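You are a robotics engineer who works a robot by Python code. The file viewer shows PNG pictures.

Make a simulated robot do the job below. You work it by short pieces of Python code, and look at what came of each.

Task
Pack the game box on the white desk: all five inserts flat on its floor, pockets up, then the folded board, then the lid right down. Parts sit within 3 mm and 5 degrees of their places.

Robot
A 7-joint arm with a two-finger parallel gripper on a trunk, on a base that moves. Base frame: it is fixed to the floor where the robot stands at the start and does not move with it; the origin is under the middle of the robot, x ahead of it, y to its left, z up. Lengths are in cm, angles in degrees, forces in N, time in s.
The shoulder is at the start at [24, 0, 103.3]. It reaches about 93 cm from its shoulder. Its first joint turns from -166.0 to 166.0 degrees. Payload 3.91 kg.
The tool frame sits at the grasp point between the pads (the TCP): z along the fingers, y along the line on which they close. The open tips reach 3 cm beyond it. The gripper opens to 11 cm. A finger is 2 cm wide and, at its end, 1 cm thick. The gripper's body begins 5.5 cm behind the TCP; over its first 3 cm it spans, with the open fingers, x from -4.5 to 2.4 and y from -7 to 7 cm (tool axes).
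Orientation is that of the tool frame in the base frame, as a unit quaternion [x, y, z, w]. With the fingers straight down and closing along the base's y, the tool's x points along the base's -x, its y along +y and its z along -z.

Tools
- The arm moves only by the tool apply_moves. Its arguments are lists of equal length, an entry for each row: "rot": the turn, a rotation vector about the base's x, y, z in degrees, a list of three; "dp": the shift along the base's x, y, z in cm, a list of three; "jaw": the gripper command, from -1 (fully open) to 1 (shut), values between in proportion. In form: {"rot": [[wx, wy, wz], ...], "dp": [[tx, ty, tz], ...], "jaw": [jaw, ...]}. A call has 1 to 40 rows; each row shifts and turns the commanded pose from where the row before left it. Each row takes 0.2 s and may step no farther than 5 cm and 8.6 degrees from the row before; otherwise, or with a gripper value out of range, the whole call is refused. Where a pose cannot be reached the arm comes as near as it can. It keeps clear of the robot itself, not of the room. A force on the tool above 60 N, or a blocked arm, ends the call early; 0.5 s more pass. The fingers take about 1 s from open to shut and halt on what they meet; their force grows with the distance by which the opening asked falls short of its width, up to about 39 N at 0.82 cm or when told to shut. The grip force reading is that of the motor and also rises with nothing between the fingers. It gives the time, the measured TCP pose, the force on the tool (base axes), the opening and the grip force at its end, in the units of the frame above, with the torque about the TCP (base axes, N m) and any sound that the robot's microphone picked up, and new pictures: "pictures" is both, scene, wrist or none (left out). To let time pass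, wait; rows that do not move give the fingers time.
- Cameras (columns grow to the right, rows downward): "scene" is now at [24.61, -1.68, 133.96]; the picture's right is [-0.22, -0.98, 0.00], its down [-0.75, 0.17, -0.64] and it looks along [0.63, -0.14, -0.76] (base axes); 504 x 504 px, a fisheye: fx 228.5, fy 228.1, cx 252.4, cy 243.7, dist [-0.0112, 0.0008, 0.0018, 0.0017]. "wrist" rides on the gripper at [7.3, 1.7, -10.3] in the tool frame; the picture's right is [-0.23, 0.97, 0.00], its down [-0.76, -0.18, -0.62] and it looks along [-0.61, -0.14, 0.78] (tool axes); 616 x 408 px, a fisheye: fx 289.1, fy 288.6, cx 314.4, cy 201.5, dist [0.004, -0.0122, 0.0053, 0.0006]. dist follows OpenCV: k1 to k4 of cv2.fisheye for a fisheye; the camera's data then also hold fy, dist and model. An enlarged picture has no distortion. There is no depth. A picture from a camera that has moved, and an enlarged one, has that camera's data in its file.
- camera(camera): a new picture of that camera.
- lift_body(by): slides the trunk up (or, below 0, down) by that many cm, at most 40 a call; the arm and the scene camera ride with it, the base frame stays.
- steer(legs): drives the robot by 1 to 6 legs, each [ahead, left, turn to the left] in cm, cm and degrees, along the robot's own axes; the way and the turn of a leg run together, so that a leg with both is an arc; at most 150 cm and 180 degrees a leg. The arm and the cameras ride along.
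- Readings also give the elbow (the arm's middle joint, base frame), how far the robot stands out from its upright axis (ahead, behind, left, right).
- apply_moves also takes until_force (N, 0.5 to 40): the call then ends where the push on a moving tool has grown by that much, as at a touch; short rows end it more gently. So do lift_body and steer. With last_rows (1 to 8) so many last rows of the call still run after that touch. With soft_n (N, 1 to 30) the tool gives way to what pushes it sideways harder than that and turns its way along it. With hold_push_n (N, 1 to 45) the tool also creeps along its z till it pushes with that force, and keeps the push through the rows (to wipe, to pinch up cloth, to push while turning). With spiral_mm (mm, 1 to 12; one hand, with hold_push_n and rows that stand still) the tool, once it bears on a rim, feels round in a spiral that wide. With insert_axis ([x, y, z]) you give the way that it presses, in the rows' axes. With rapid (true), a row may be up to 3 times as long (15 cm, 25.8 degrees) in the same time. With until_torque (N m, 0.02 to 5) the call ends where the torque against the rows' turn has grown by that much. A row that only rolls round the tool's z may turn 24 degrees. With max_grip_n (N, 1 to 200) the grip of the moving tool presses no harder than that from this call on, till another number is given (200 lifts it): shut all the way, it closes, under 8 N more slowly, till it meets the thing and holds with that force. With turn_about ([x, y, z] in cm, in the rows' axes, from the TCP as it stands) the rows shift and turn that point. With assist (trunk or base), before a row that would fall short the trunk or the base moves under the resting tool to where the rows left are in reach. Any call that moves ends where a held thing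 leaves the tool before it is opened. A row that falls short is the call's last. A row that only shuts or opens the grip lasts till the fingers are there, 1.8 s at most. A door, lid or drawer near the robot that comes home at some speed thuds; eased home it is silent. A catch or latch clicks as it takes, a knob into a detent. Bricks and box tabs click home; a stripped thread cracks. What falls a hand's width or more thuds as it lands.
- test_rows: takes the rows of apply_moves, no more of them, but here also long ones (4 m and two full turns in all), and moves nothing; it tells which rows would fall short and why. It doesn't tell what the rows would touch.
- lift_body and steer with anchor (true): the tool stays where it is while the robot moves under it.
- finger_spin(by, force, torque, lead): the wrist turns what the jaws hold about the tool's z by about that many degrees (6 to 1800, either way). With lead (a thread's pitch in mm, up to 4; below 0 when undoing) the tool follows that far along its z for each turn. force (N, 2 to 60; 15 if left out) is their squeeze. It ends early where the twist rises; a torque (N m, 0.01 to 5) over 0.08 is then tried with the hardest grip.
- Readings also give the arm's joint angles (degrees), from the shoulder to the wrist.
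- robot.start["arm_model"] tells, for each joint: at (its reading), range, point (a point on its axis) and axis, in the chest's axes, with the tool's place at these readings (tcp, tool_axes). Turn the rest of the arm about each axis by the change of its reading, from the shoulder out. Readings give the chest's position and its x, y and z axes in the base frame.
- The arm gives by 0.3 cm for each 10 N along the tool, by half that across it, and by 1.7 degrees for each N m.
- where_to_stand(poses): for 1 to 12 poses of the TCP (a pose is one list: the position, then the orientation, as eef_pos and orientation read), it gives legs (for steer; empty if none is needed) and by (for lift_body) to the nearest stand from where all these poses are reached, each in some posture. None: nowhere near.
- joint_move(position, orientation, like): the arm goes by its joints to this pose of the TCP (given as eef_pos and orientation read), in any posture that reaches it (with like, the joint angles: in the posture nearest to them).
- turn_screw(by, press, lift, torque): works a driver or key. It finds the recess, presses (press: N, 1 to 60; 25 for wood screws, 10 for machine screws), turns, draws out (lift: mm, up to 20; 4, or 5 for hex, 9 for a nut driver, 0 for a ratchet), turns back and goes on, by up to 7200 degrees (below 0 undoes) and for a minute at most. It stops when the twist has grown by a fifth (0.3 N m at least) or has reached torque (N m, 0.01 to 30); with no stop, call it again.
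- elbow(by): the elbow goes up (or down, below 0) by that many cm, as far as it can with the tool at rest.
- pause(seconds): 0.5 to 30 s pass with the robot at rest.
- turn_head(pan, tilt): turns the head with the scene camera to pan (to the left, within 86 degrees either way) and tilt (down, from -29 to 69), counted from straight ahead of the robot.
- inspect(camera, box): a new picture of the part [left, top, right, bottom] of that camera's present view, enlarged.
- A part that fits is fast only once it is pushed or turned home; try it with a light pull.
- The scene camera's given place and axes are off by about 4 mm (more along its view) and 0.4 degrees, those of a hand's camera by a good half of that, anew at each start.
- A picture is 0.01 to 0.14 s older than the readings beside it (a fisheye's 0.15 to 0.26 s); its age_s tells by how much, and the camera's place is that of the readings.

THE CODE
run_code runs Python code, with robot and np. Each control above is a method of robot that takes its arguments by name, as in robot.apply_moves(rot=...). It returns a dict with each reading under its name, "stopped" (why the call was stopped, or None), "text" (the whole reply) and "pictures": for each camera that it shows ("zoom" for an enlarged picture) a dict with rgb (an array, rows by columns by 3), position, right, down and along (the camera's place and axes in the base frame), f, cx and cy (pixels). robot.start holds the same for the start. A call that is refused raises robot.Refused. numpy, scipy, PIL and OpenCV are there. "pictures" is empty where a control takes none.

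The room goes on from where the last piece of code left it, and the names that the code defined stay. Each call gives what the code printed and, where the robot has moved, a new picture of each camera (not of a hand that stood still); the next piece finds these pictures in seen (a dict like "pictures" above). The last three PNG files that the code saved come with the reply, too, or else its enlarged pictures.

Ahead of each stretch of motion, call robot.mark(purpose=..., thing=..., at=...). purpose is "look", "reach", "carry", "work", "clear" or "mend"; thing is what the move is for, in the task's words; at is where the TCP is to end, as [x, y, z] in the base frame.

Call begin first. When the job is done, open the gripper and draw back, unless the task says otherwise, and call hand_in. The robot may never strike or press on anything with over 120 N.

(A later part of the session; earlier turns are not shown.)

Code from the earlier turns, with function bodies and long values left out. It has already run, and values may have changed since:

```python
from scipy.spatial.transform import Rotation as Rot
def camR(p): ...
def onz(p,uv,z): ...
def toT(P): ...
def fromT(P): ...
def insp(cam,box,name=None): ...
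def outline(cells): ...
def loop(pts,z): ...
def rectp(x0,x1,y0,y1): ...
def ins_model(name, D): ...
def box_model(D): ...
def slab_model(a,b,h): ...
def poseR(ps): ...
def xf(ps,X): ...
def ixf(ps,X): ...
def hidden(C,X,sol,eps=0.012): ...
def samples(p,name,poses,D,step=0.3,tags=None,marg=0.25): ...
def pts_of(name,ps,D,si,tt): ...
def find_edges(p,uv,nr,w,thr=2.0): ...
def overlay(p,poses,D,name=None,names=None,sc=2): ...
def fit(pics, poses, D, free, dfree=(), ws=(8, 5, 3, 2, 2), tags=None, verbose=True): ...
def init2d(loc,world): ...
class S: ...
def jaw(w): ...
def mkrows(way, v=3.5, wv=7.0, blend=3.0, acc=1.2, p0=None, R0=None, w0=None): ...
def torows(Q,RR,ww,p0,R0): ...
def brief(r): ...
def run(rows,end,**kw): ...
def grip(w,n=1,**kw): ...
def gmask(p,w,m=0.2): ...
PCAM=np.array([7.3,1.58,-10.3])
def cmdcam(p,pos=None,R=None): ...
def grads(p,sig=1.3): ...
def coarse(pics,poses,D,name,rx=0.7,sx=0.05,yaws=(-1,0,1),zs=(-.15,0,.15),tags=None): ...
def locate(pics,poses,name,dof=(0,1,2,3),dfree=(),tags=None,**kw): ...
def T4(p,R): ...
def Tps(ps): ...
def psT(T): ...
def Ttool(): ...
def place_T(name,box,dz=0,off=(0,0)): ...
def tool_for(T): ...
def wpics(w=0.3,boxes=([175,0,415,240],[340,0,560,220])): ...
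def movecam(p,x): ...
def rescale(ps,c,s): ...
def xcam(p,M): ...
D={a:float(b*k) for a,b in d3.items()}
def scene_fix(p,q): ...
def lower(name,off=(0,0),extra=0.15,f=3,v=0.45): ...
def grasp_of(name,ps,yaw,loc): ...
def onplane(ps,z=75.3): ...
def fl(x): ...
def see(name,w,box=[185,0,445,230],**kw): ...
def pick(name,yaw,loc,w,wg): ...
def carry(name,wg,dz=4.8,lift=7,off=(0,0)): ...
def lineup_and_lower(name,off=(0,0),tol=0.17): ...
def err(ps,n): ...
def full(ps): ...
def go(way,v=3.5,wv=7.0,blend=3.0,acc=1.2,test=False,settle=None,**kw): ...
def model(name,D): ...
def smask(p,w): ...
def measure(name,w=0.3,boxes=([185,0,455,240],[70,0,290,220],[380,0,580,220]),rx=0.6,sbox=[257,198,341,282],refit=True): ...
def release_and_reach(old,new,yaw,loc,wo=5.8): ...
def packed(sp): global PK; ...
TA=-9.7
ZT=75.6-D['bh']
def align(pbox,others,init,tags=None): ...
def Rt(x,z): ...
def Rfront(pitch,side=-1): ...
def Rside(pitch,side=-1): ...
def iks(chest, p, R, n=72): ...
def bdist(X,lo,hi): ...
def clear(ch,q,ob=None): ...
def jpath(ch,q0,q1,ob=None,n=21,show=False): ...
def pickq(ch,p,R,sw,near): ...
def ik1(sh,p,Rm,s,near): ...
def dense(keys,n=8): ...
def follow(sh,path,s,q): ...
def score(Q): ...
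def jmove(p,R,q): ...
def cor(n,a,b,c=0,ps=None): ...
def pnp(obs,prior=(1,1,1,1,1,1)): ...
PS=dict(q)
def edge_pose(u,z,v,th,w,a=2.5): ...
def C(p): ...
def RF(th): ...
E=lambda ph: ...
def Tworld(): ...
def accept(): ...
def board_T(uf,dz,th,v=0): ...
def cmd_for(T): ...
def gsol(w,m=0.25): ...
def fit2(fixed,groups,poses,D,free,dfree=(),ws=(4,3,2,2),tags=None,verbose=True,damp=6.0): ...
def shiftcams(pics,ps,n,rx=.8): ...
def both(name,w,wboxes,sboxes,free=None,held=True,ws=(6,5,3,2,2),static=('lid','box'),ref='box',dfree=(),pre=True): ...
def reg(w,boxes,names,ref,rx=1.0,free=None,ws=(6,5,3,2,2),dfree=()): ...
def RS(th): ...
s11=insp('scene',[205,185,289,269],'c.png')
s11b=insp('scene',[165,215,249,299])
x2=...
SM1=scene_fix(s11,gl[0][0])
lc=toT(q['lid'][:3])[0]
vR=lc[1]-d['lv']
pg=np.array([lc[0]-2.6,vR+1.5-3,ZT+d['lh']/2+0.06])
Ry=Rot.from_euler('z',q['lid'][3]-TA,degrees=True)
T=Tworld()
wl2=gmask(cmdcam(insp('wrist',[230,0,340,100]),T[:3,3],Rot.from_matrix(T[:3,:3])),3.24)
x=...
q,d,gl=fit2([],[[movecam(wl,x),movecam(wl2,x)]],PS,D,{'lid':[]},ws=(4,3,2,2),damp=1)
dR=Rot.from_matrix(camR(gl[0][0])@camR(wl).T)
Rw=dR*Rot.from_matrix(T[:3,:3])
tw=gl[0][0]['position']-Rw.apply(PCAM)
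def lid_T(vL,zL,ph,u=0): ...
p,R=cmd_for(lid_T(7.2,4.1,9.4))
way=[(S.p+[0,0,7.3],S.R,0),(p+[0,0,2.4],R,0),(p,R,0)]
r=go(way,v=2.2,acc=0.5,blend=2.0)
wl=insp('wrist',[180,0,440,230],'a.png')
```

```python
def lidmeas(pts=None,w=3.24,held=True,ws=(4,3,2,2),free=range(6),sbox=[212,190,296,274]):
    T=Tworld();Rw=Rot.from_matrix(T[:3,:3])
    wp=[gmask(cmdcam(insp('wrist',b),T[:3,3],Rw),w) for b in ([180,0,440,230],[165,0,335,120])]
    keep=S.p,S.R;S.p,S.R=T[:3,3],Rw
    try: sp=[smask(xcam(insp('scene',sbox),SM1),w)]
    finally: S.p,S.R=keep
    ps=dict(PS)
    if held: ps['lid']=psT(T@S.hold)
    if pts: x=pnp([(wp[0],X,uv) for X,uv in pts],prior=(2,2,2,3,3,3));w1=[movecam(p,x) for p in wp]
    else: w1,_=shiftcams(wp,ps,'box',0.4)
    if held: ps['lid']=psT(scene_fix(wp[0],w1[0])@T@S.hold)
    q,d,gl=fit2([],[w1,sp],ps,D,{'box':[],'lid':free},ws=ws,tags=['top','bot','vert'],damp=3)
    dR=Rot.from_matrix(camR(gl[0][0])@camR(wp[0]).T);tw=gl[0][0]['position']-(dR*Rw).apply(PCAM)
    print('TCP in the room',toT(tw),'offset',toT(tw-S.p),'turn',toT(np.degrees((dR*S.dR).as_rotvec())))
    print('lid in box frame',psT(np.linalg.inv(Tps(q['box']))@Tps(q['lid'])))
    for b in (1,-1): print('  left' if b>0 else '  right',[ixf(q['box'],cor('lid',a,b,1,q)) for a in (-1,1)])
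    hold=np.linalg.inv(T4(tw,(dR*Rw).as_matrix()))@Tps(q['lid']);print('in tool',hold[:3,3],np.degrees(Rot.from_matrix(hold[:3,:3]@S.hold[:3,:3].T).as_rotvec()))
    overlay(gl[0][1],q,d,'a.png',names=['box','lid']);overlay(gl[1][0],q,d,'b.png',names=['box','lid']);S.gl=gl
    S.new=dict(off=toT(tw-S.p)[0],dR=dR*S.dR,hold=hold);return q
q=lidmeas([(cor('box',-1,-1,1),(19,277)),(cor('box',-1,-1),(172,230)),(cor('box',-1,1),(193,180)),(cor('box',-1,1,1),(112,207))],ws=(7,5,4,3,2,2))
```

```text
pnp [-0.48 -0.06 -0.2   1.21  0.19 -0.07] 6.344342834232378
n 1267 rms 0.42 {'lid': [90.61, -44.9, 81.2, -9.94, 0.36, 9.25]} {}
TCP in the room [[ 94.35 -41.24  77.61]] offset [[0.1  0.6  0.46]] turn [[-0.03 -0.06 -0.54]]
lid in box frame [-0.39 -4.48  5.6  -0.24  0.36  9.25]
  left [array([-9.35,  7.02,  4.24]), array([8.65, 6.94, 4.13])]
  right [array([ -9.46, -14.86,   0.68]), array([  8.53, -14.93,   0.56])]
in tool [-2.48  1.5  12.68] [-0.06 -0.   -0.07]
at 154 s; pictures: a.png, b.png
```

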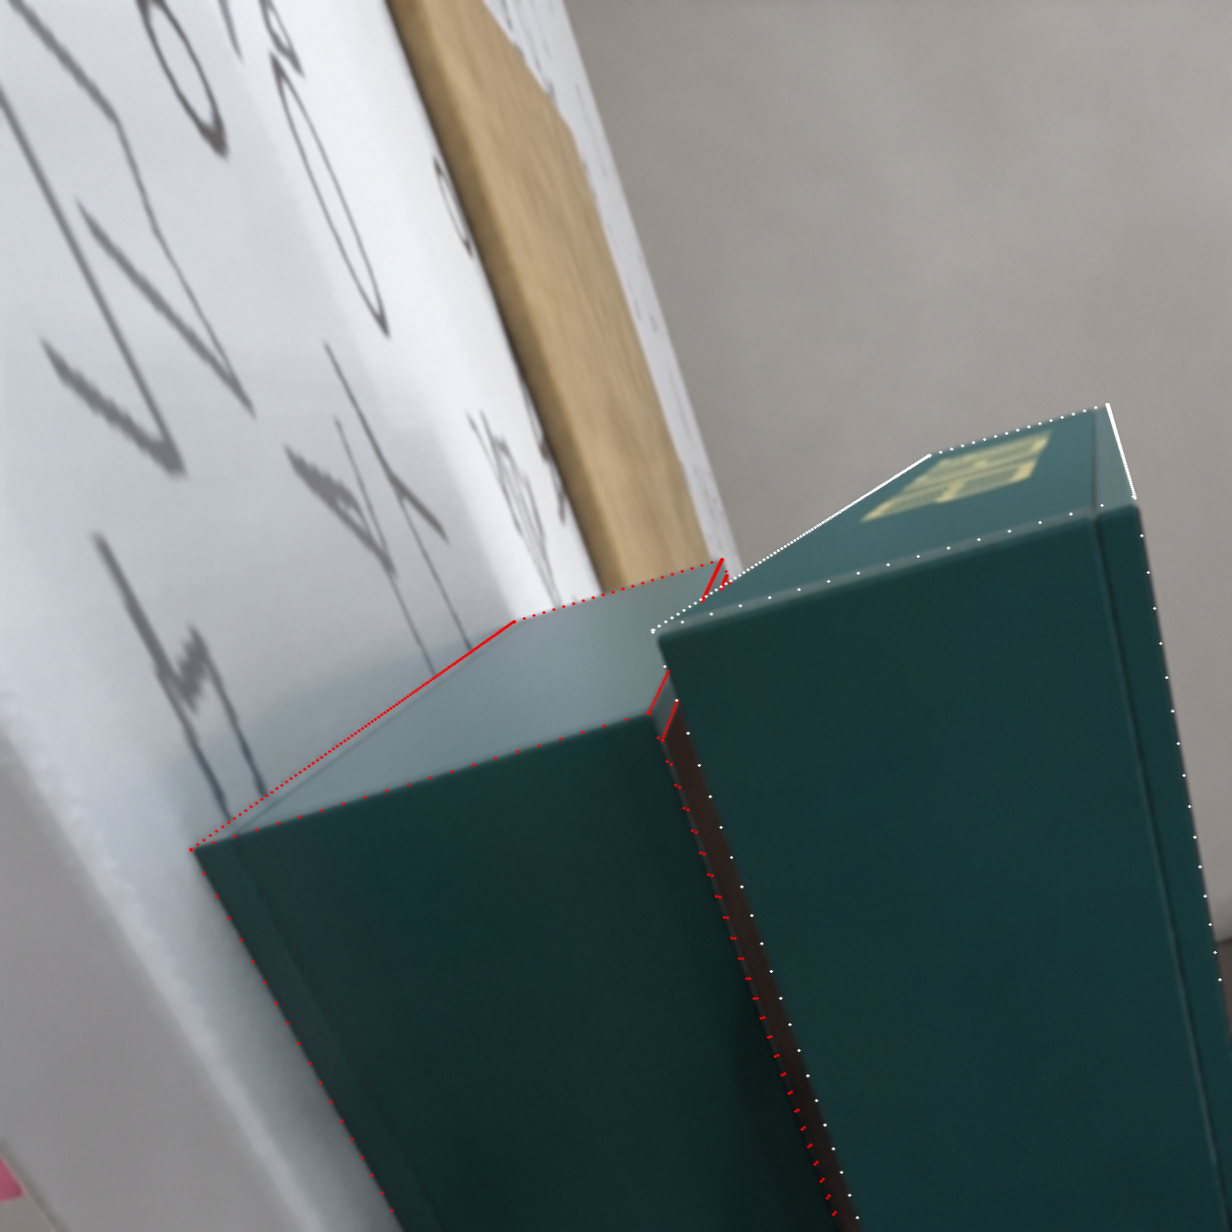

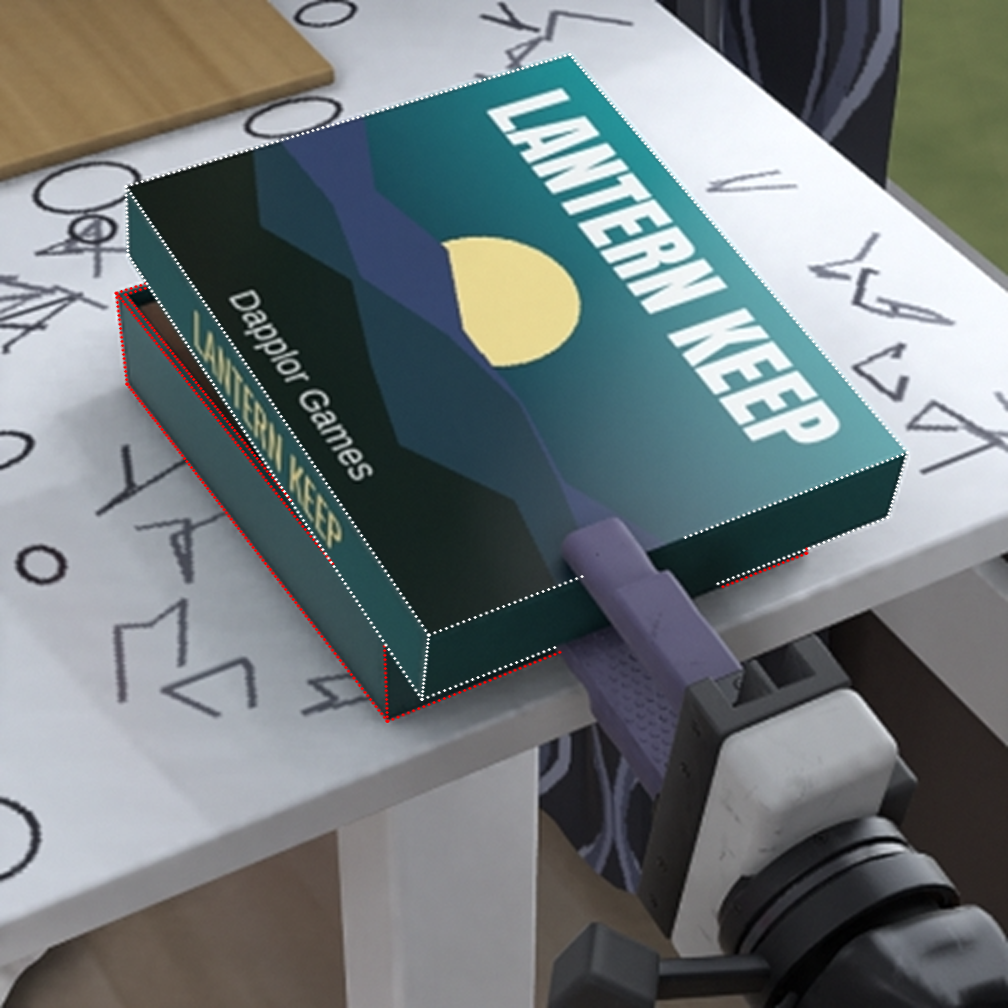

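```python
accept()
p,R=cmd_for(lid_T(7.2,3.35,9.4))
rows,end=mkrows([(p,R,0)],v=0.45,acc=0.3)
for k in range(2): rows['rot'].append([0,0,0]);rows['dp'].append([0,0,0]);rows['jaw'].append(1)
r=run(rows,end)
q=lidmeas(ws=(6,4,3,2,2))
print('desk edge in box frame',ixf(PS['box'],onz(S.gl[1][0],[(100,435),(500,268)],ZT)))
```

```text
t 155.2 stop: None | pos [86.22, -56.82, 76.31] err [-0.13  0.17  0.07] rot err [-0.03  0.2   0.19] 
   F [-0.8, 1.1, -1.2] M [-0.15, 0.06, 0.01] w 3.24 gf 26.5 q [-31.9, 65.5, 112.8, 87.9, 32.5, -99.1, -20.6] elbow [50.34, -71.0, 87.6] {'mean force': [0.28, -0.02, -1.09], "joints allow a turn about the tool's z of": [220.0, -170.0]}
n 1192 rms 0.37 {'lid': [91.01, -44.65, 80.06, -9.48, 0.05, 9.25]} {}
TCP in the room [[ 94.82 -40.95  76.45]] offset [[0.11 0.67 0.21]] turn [[-0.22  0.14 -0.29]]
lid in box frame [-0.04 -4.17  4.46  0.22  0.05  9.25]
  left [array([-9.09,  7.25,  3.05]), array([8.91, 7.32, 3.03])]
  right [array([ -9.01, -14.62,  -0.51]), array([  8.99, -14.55,  -0.53])]
in tool [-2.47  1.52 12.68] [-0.04 -0.   -0.15]
desk edge in box frame [[-16.99 -13.68  -4.34]
 [ 15.27 -13.43  -4.34]]
at 155 s; pictures: scene, wrist, a.png, b.png
```

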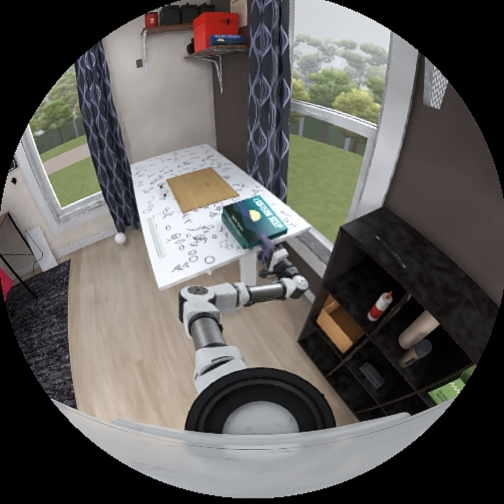

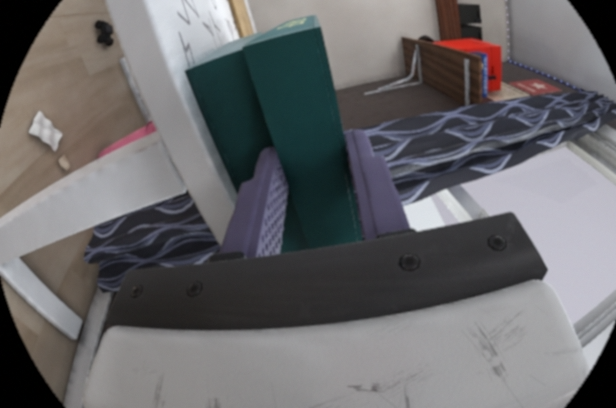

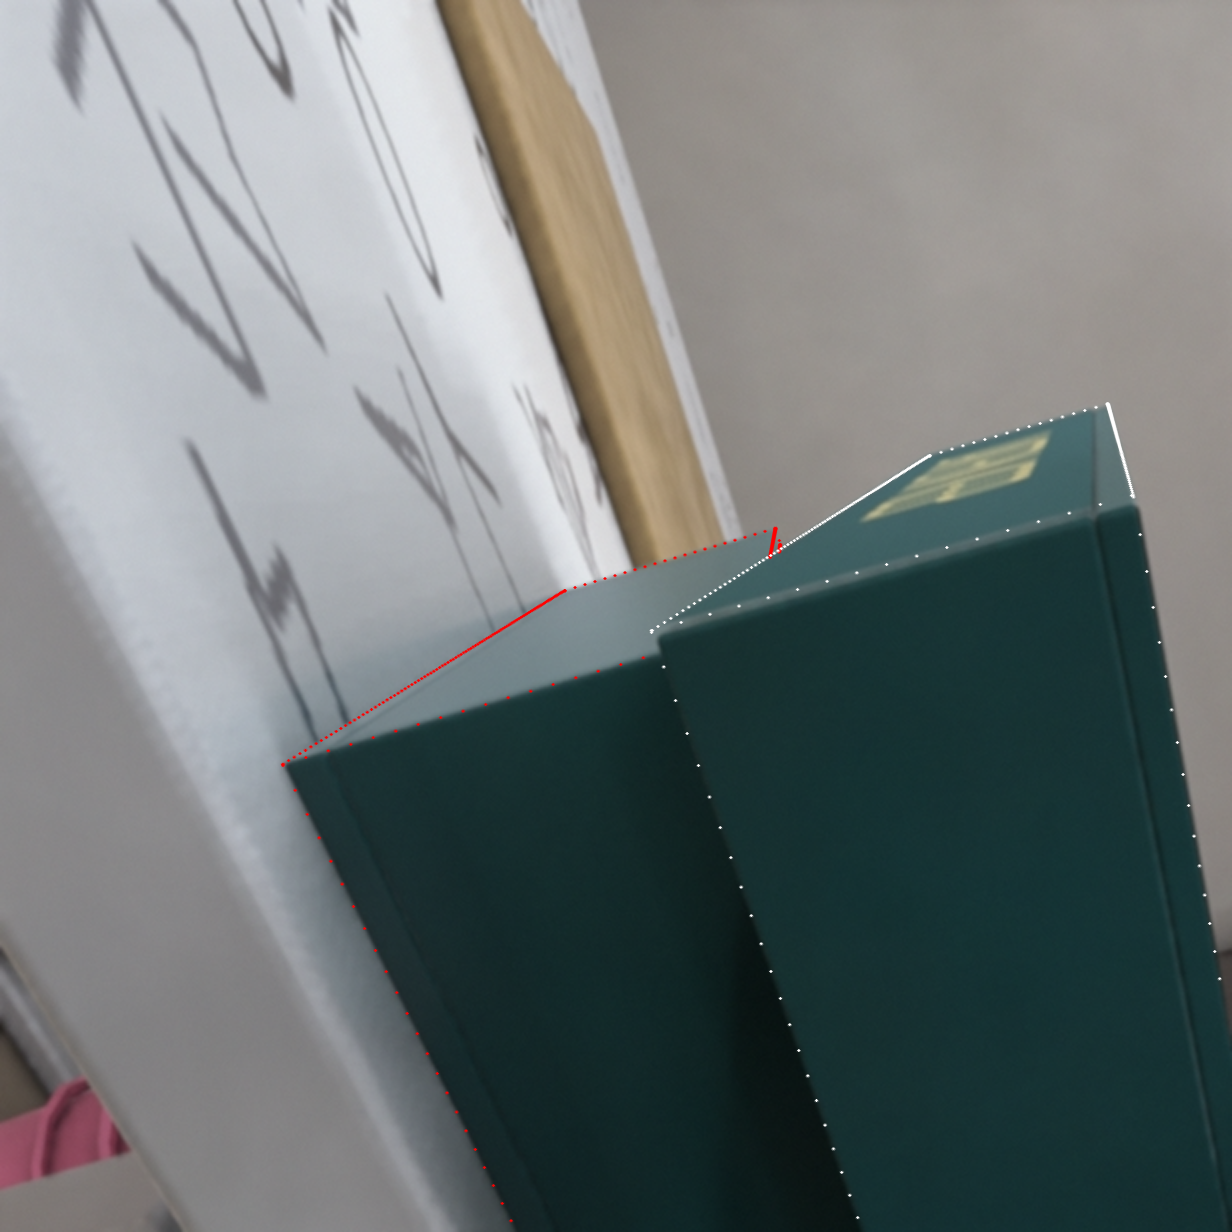

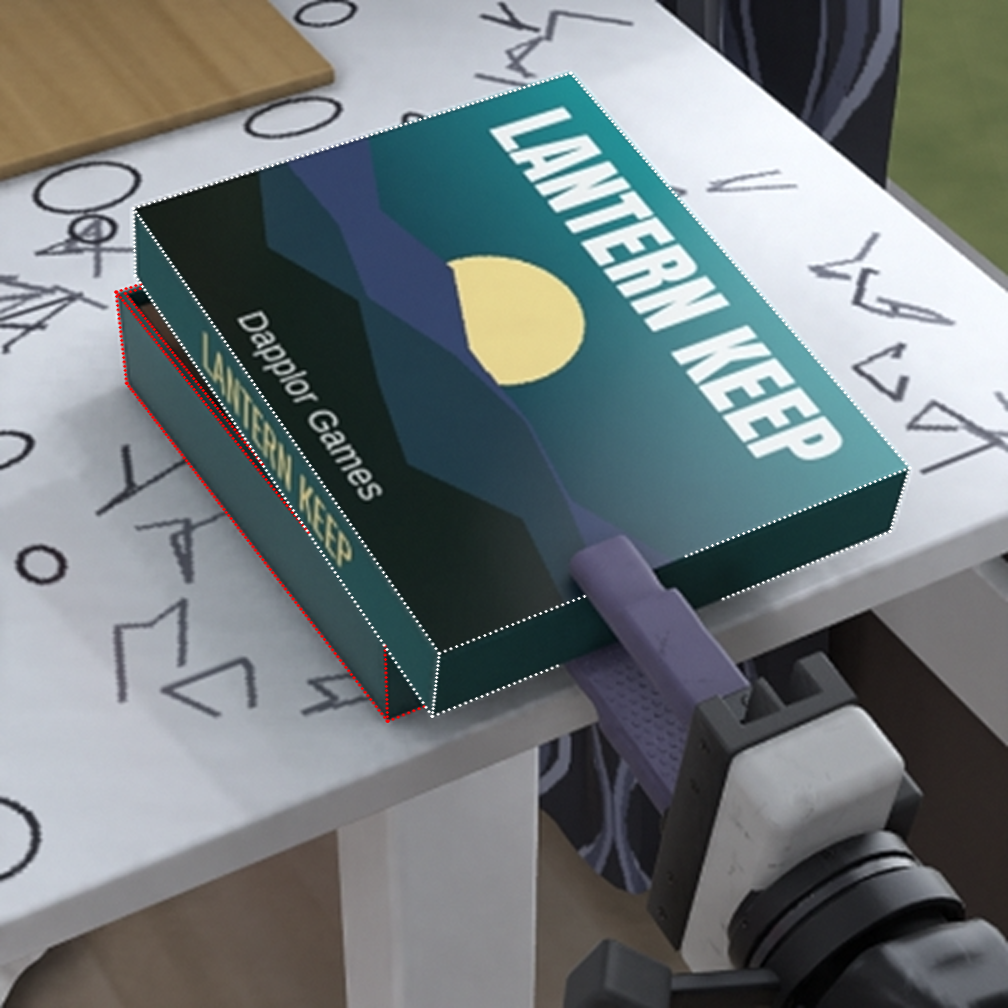

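```python
print('desk edge in box frame',ixf(PS['box'],onz(S.gl[0][1],[(0,232),(125,420),(240,600)],ZT)))
accept()
p,R=cmd_for(lid_T(7.2,0.03,9.3))
r=go([(p,R,0)],v=0.4,acc=0.15,until_force=3)
q=lidmeas(ws=(8,6,4,3,2,2))
```

```text
desk edge in box frame [[-10.81 -13.24  -4.34]
 [ -8.29 -12.34  -4.34]
 [ -4.68 -11.28  -4.34]]
t 157.5 stop: None | pos [86.31, -56.81, 73.25] err [-0.03  0.25  0.05] rot err [-0.01 -0.02 -0.11] 
   F [0.2, -0.2, -0.5] M [-0.12, 0.08, 0.02] w 3.24 gf 26.4 q [-30.9, 62.8, 114.0, 83.6, 34.4, -97.9, -23.7] elbow [51.0, -72.51, 85.82] {"joints allow a turn about the tool's z of": [220.0, -170.0]}
n 1115 rms 0.58 {'lid': [91.49, -44.64, 76.63, -9.28, 0.24, 9.63]} {}
TCP in the room [[ 95.28 -40.85  72.97]] offset [[ 0.57  0.85 -0.24]] turn [[ 0.15  0.11 -0.03]]
lid in box frame [ 0.43 -4.08  1.03  0.42  0.24  9.63]
  left [array([-8.66,  7.32, -0.28]), array([ 9.34,  7.46, -0.35])]
  right [array([ -8.51, -14.52,  -3.98]), array([  9.49, -14.39,  -4.06])]
in tool [-2.5   1.48 12.7 ] [0.04 0.11 0.3 ]
at 158 s; pictures: scene, wrist, a.png, b.png
```

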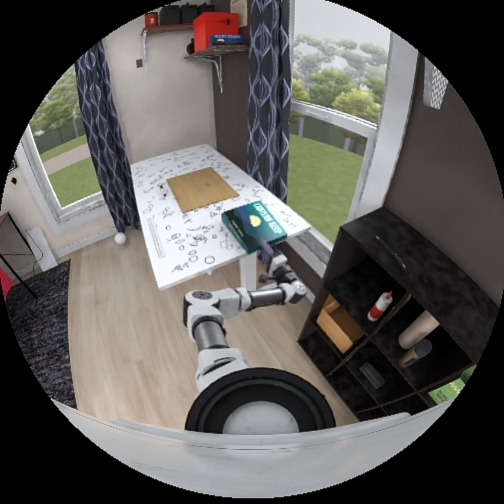

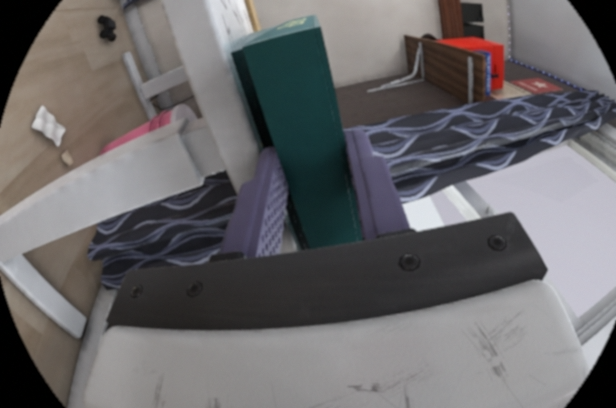

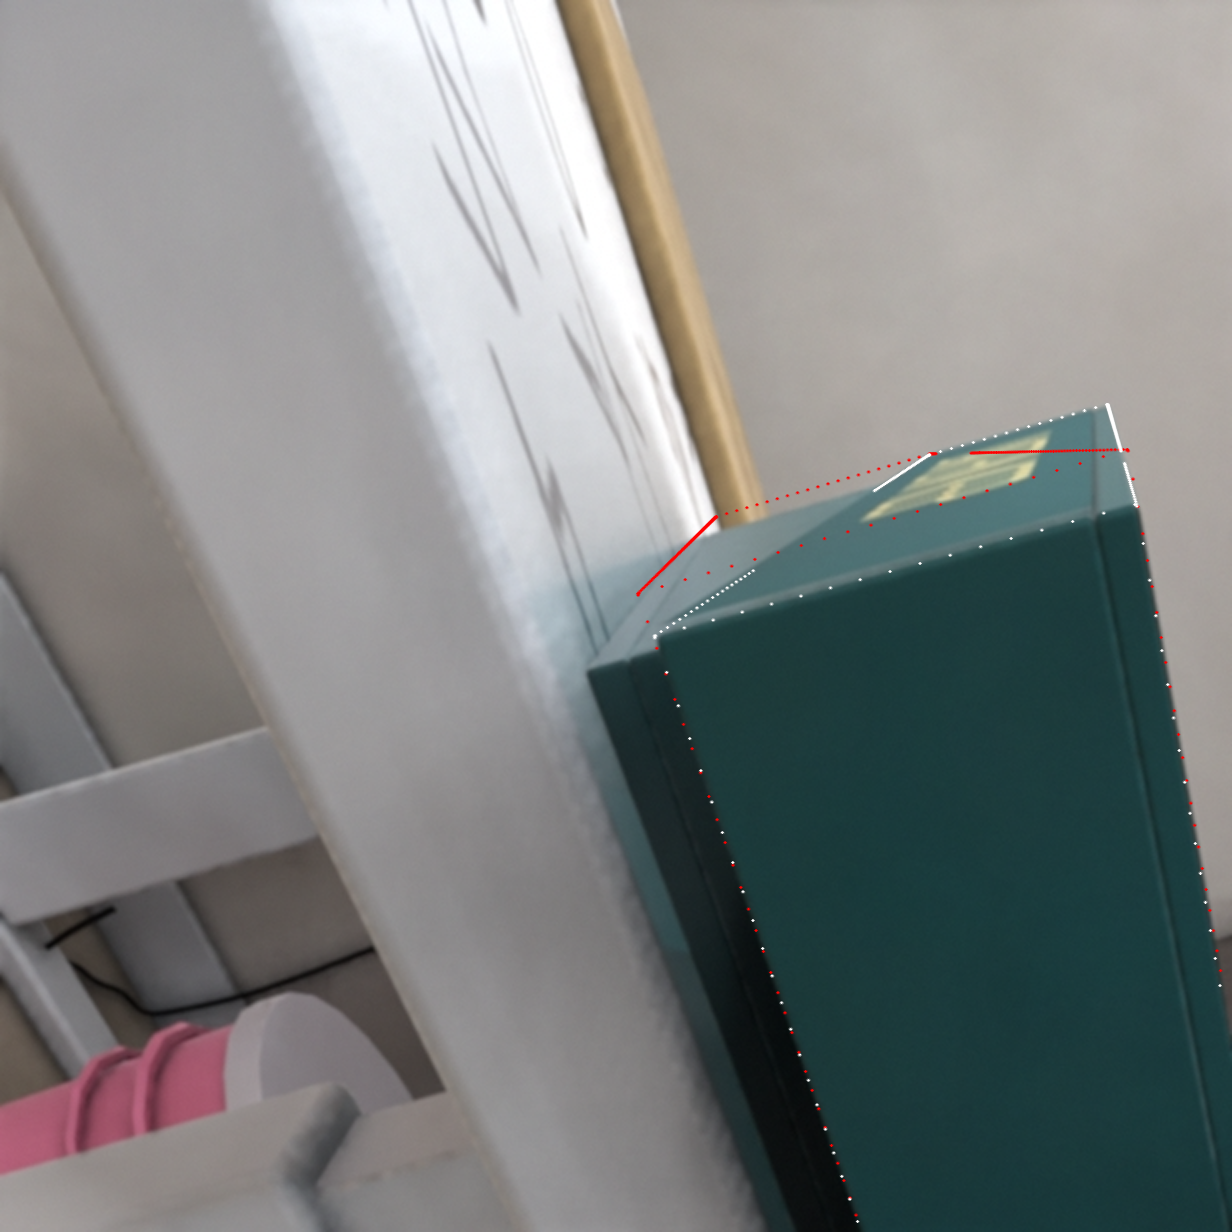

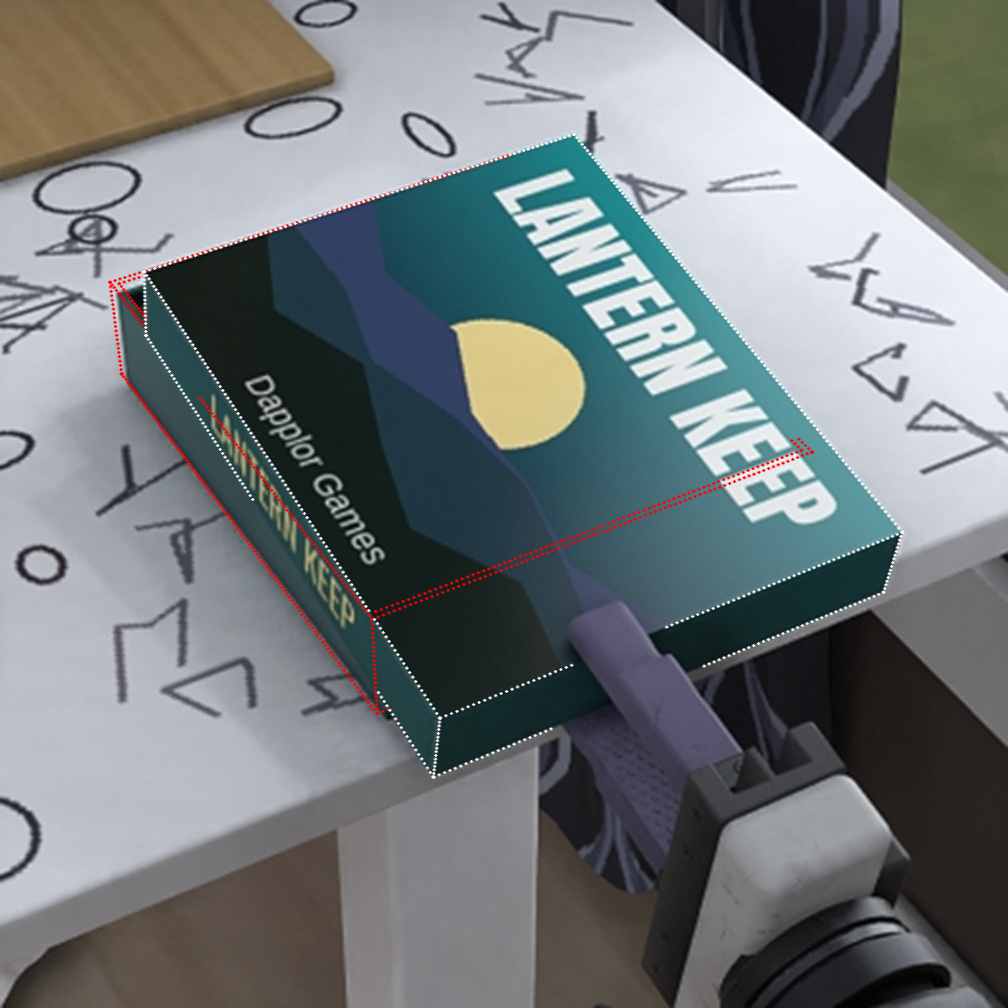

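```python
_sc=shiftcams
shiftcams=lambda pics,ps,n,rx=0: (pics,np.eye(4))
q=lidmeas(ws=(8,6,4,3,2,2))
zl=np.mean([ixf(q['box'],cor('lid',a,1,1,q))[2] for a in (-1,1)]);print(zl)
if abs(zl)<0.35:
    accept();PS['lid']=q['lid']
    r=grip(4.8,n=2)
    q=lidmeas(w=4.8,held=False,ws=(10,8,6,4,3,2,2))
```

```text
n 1062 rms 0.44 {'lid': [91.12, -44.51, 77.0, -9.92, -0.08, 10.18]} {}
TCP in the room [[ 94.83 -40.67  73.18]] offset [[ 0.12  1.02 -0.03]] turn [[ 0.69  0.12 -0.5 ]]
lid in box frame [ 0.05 -4.01  1.4  -0.22 -0.08 10.18]
  left [array([-8.9 ,  7.5 ,  0.15]), array([9.1 , 7.43, 0.18])]
  right [array([ -8.98, -14.31,  -3.76]), array([  9.02, -14.38,  -3.74])]
in tool [-2.46  1.53 12.65] [ 0.03 -0.   -0.06]
0.16580278436665452
t 158.5 stop: None | pos [86.21, -56.84, 73.11] err [-0.13  0.22 -0.09] rot err [-0.01 -0.02 -0.11] 
   F [1.0, 0.4, 1.1] M [-0.02, 0.01, -0.01] w 4.82 gf 0.0 q [-30.9, 62.8, 114.0, 83.7, 34.4, -97.9, -23.6] elbow [51.0, -72.51, 85.82] {'mean force': [-0.33, 0.2, -0.49], "joints allow a turn about the tool's z of": [220.0, -170.0]}
n 1255 rms 0.41 {'lid': [91.13, -44.85, 76.85, -9.59, -0.16, 10.57]} {}
TCP in the room [[ 94.99 -40.63  73.17]] offset [[ 0.27  1.07 -0.03]] turn [[ 1.25 -0.23 -0.19]]
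lid in box frame [ 0.11 -4.35  1.25  0.11 -0.16 10.57]
  left [array([-8.91,  7.12,  0.07]), array([9.09, 7.16, 0.12])]
  right [array([ -8.85, -14.66,  -3.99]), array([  9.15, -14.63,  -3.94])]
in tool [-2.45  1.33 12.25] [ 0.18 -0.02  0.27]
at 159 s; pictures: scene, wrist, a.png, b.png
```

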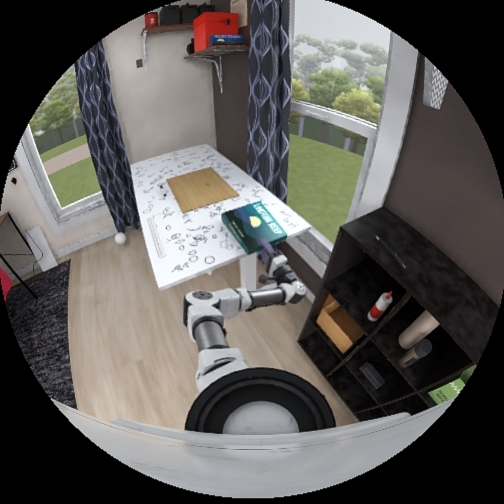

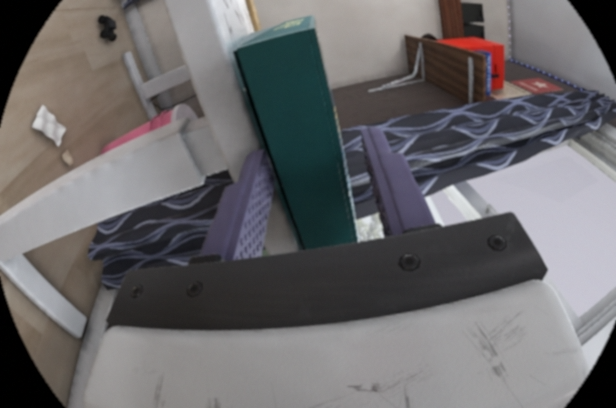

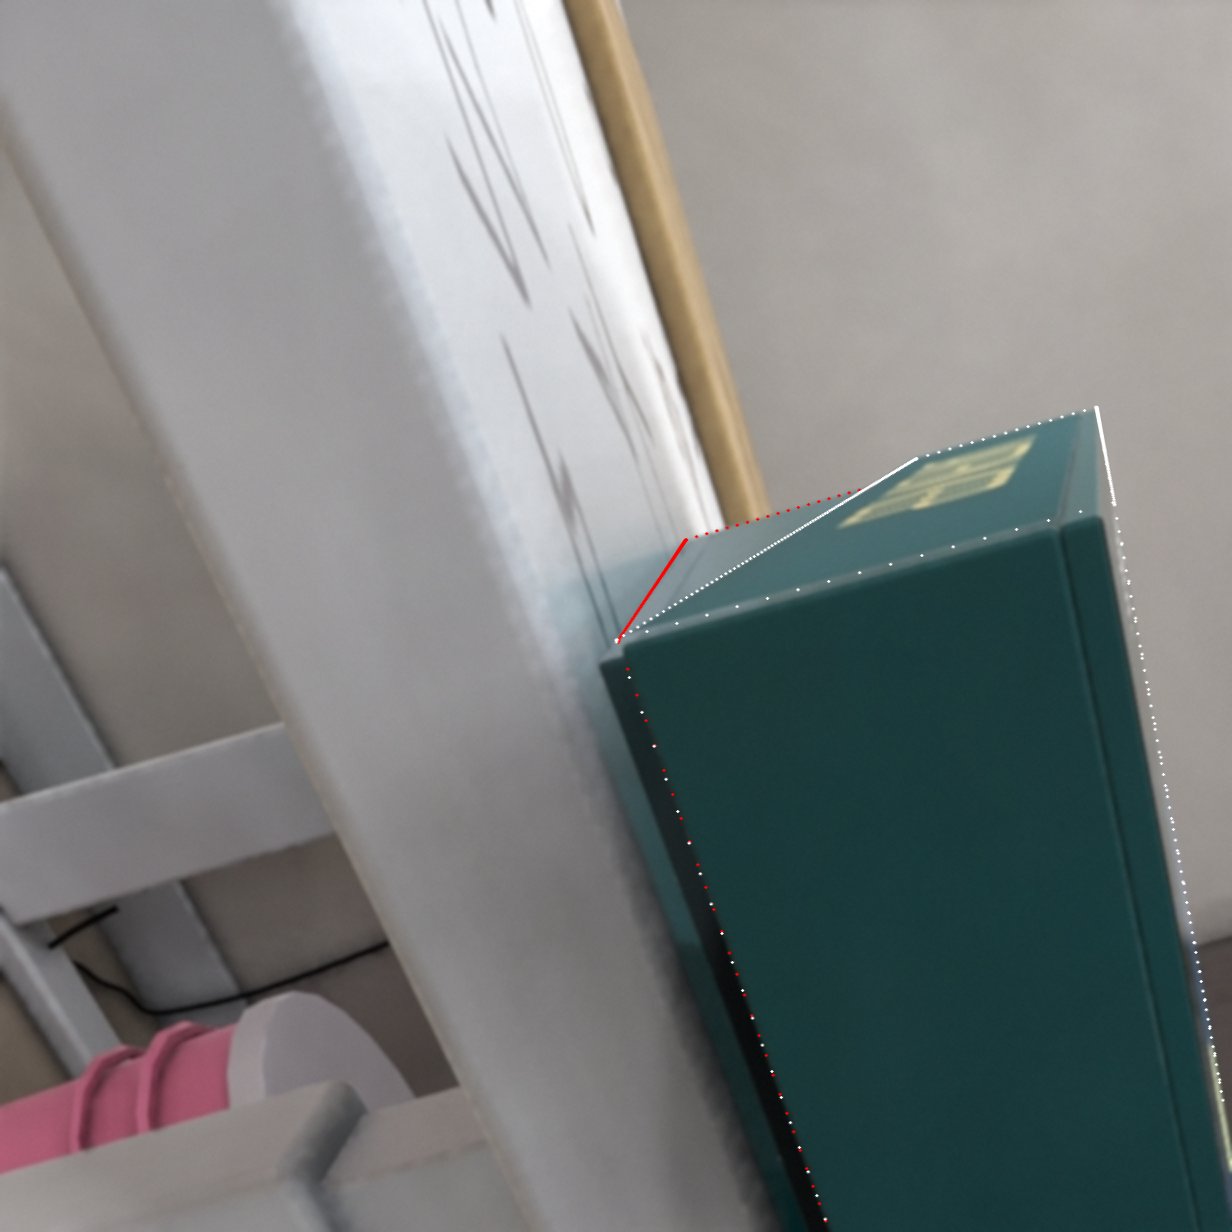

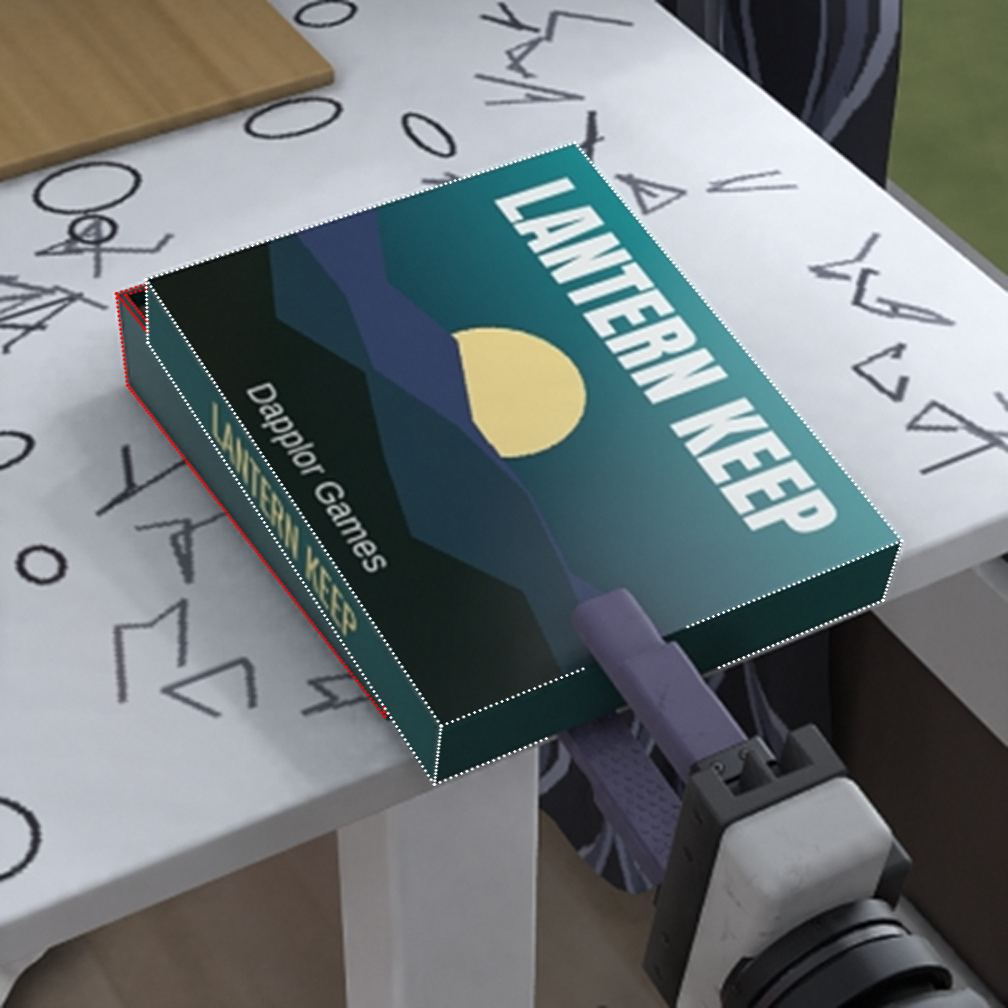

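```python
PS['lid']=q['lid'];S.off=np.array([0.15,0.8,0.1]);S.dR=Rot.from_rotvec(np.radians(fromT([0,0.05,-0.35])))
bc=toT(PS['box'][:3])[0]
def CB(u,v,z): return C(bc+[u,v,z])
print(toT(S.p)[0]+S.off-bc)
robot.mark(purpose='work',thing='lid',at=fl(CB(0,-14,-1.5)))
way=[(S.p+S.R.apply([0,0,-2.9]),None,4.8),(CB(0,-19.0,-2.15),RS(3),0)]
r=go(way,v=1.2,wv=4,acc=0.6,blend=0.6)
q=lidmeas(w=0.2,held=False,ws=(10,8,6,4,3,2,2))
print('tip',ixf(PS['box'],S.p+fromT(S.new['off'])+(S.new['dR']*S.R).apply([0,0,3])))
```

```text
[ -2.4  -16.39  -2.3 ]
t 160.7 stop: None | pos [88.2, -59.88, 73.3] err [-0.07  0.16 -0.05] rot err [-0.02 -0.19  0.11] 
   F [-0.4, -0.5, 0.1] M [-0.03, 0.0, -0.01] w 0.0 gf 3.6 q [-30.2, 62.1, 108.1, 90.5, 23.9, -97.5, -16.6] elbow [51.52, -72.43, 85.69] {"joints allow a turn about the tool's z of": [230.0, -180.0]}
n 813 rms 0.43 {'lid': [91.02, -44.99, 77.07, -9.68, 0.18, 9.95]} {}
TCP in the room [[ 97.33 -43.51  73.83]] offset [[0.2  0.8  0.48]] turn [[-0.35 -0.17  0.15]]
lid in box frame [ 0.03 -4.5   1.47  0.02  0.18  9.95]
  left [array([-8.98,  6.97,  0.22]), array([9.02, 6.98, 0.16])]
  right [array([ -8.99, -14.86,  -3.61]), array([  9.01, -14.85,  -3.67])]
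in tool [-0.11  4.08 14.28] [-13.61  -0.44   0.27]
tip [  0.03 -16.    -1.94]
at 161 s; pictures: scene, wrist, a.png, b.png
```

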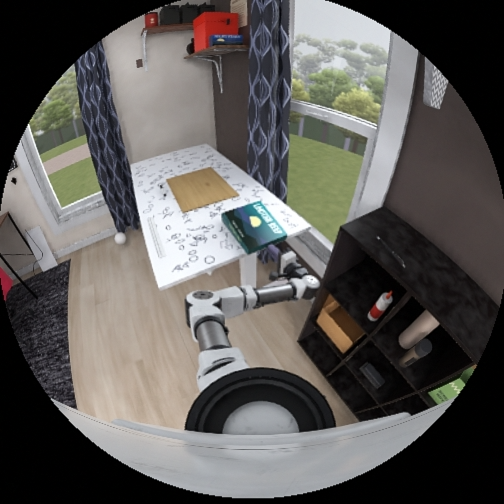

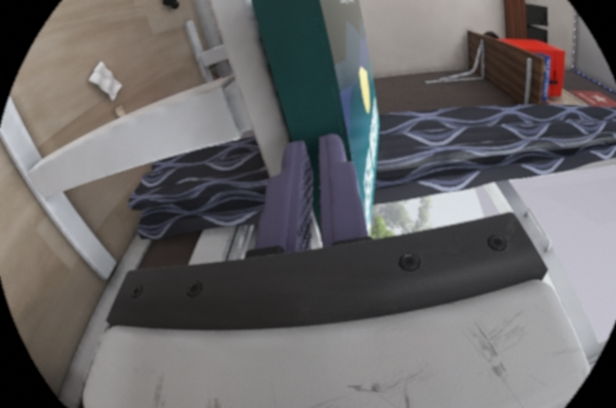

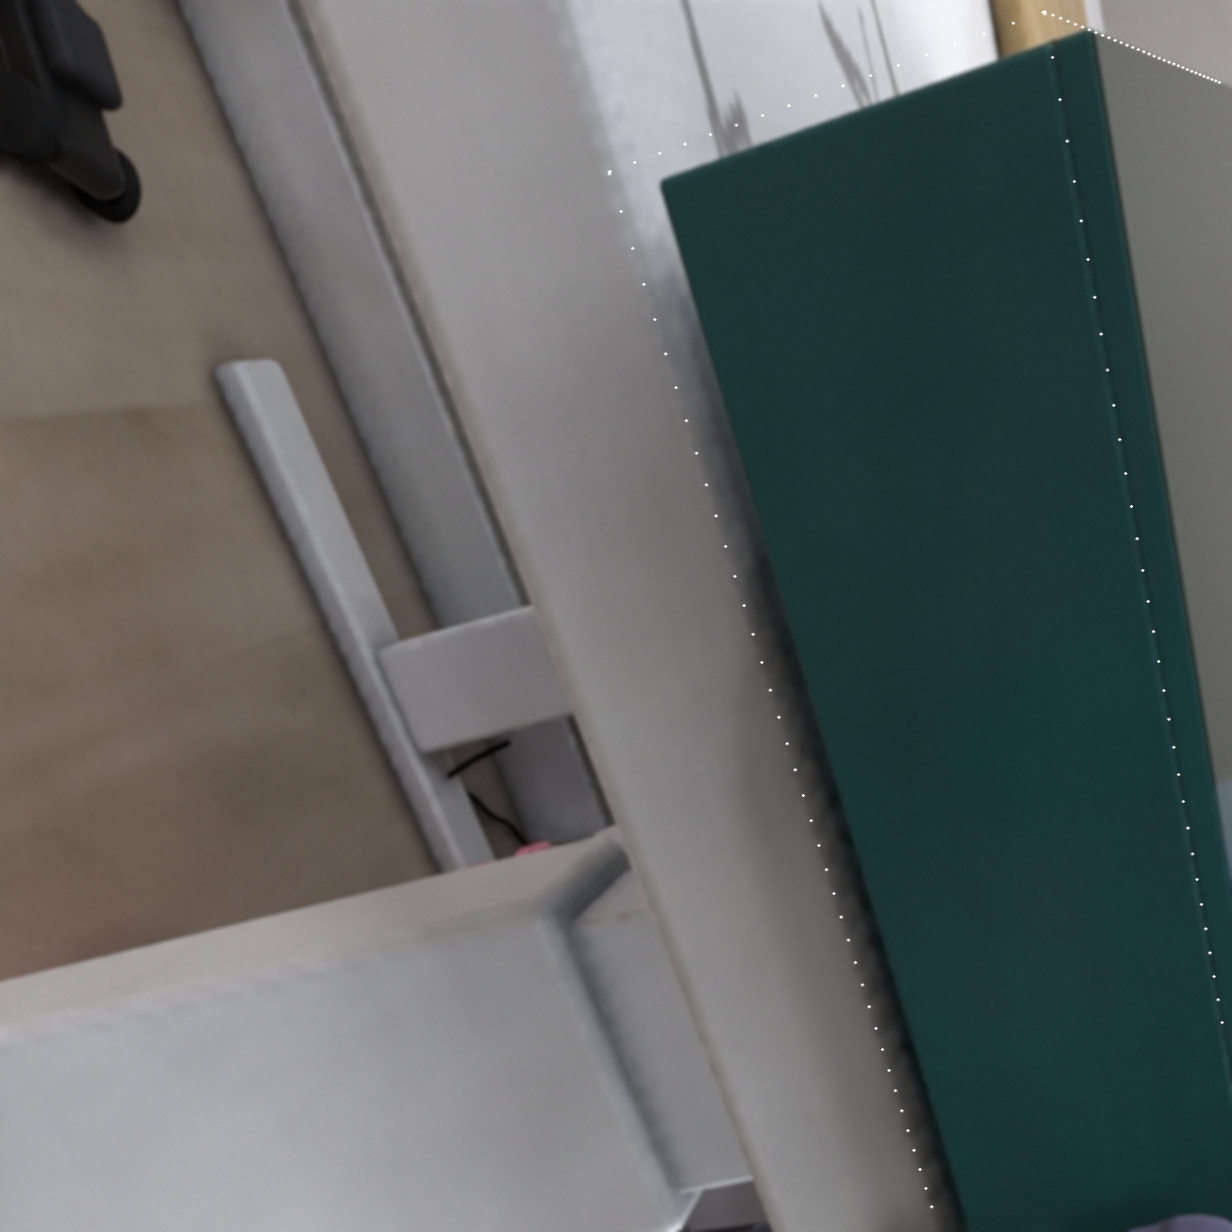

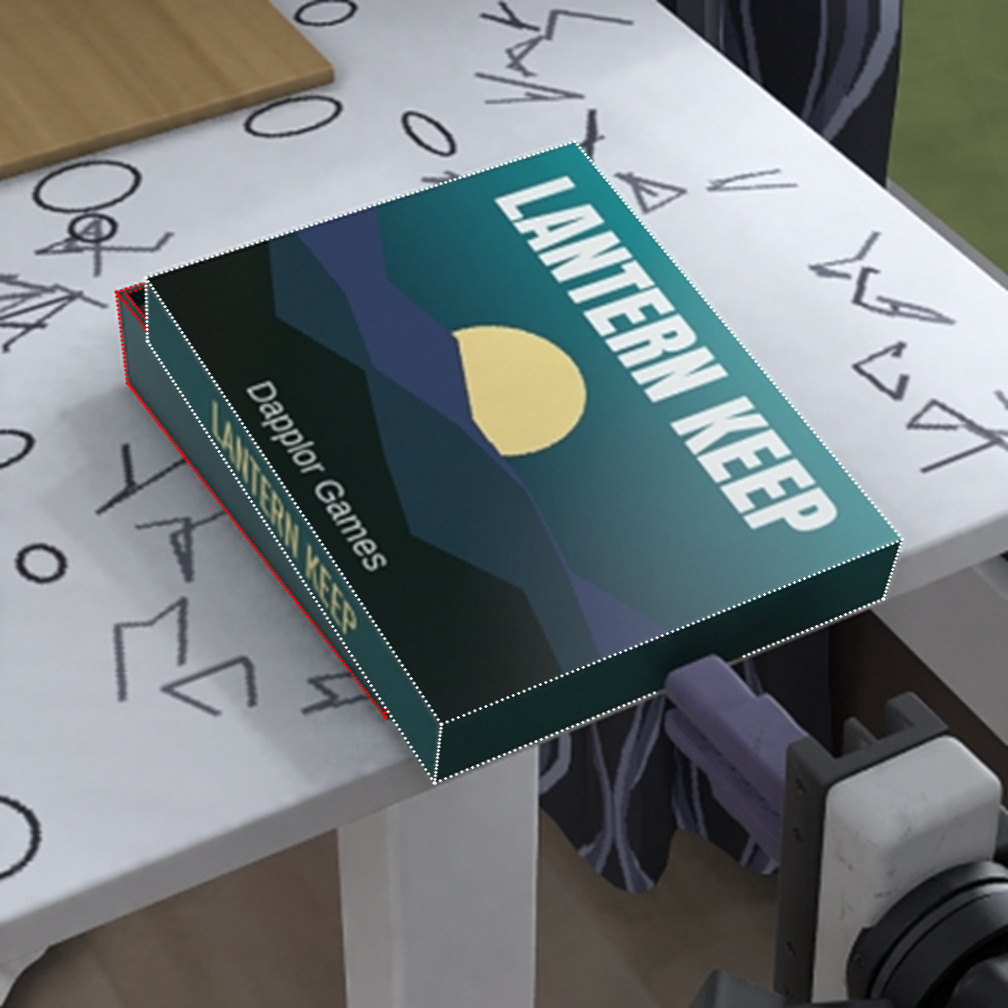

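```python
p0=S.p.copy()
r=go([(p0+fromT([0,1.0,0]),None,0),(p0+fromT([0,5.0,0.85]),None,0)],v=0.45,acc=0.2,blend=0.3,until_force=5,settle=True)
print(toT(S.p-p0));print(r['text'])
sl=insp('scene',[212,190,296,274],'b.png');wl=insp('wrist',[180,0,440,230],'a.png')
```

```text
t 163.9 stop: None | pos [89.1, -54.94, 74.11] err [-0.01  0.17 -0.09] rot err [-0.01 -0.11  0.02] 
   F [0.6, -0.1, 0.1] M [-0.05, 0.04, 0.03] w 0.0 gf 3.9 q [-29.8, 64.6, 106.2, 84.5, 21.5, -90.9, -17.3] elbow [51.9, -71.64, 87.22] {"joints allow a turn about the tool's z of": [220.0, -180.0]}
[[-0.    5.    0.85]]
t: 163.9
eef_pos: [89.1, -54.94, 74.11]
orientation: [0.058, 0.723, 0.686, 0.057]
ft_force: [0.6, -0.1, 0.1]
torque: [-0.05, 0.04, 0.03]
width: 0.0
grasp_force: 3.9
joint angles: [-29.8, 64.6, 106.2, 84.5, 21.5, -90.9, -17.3]
elbow: [51.9, -71.64, 87.22]
joints allow a turn about the tool's z of: [220.0, -180.0]
trunk travel left (down, up): [-55.0, 13.2]
robot x, y, heading: [28.14, -121.59, 50.9]
stands out: [93.2, 34.0, 34.0, 34.0]
chest position: [36.81, -110.58, 103.46]
chest axes: [[0.6309, 0.7758, 0.0], [-0.7758, 0.6309, 0.0], [0.0, 0.0, 1.0]]
head pan, tilt: [0.1, 43.9]
at 164 s; pictures: scene, wrist, b.png, a.png
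```

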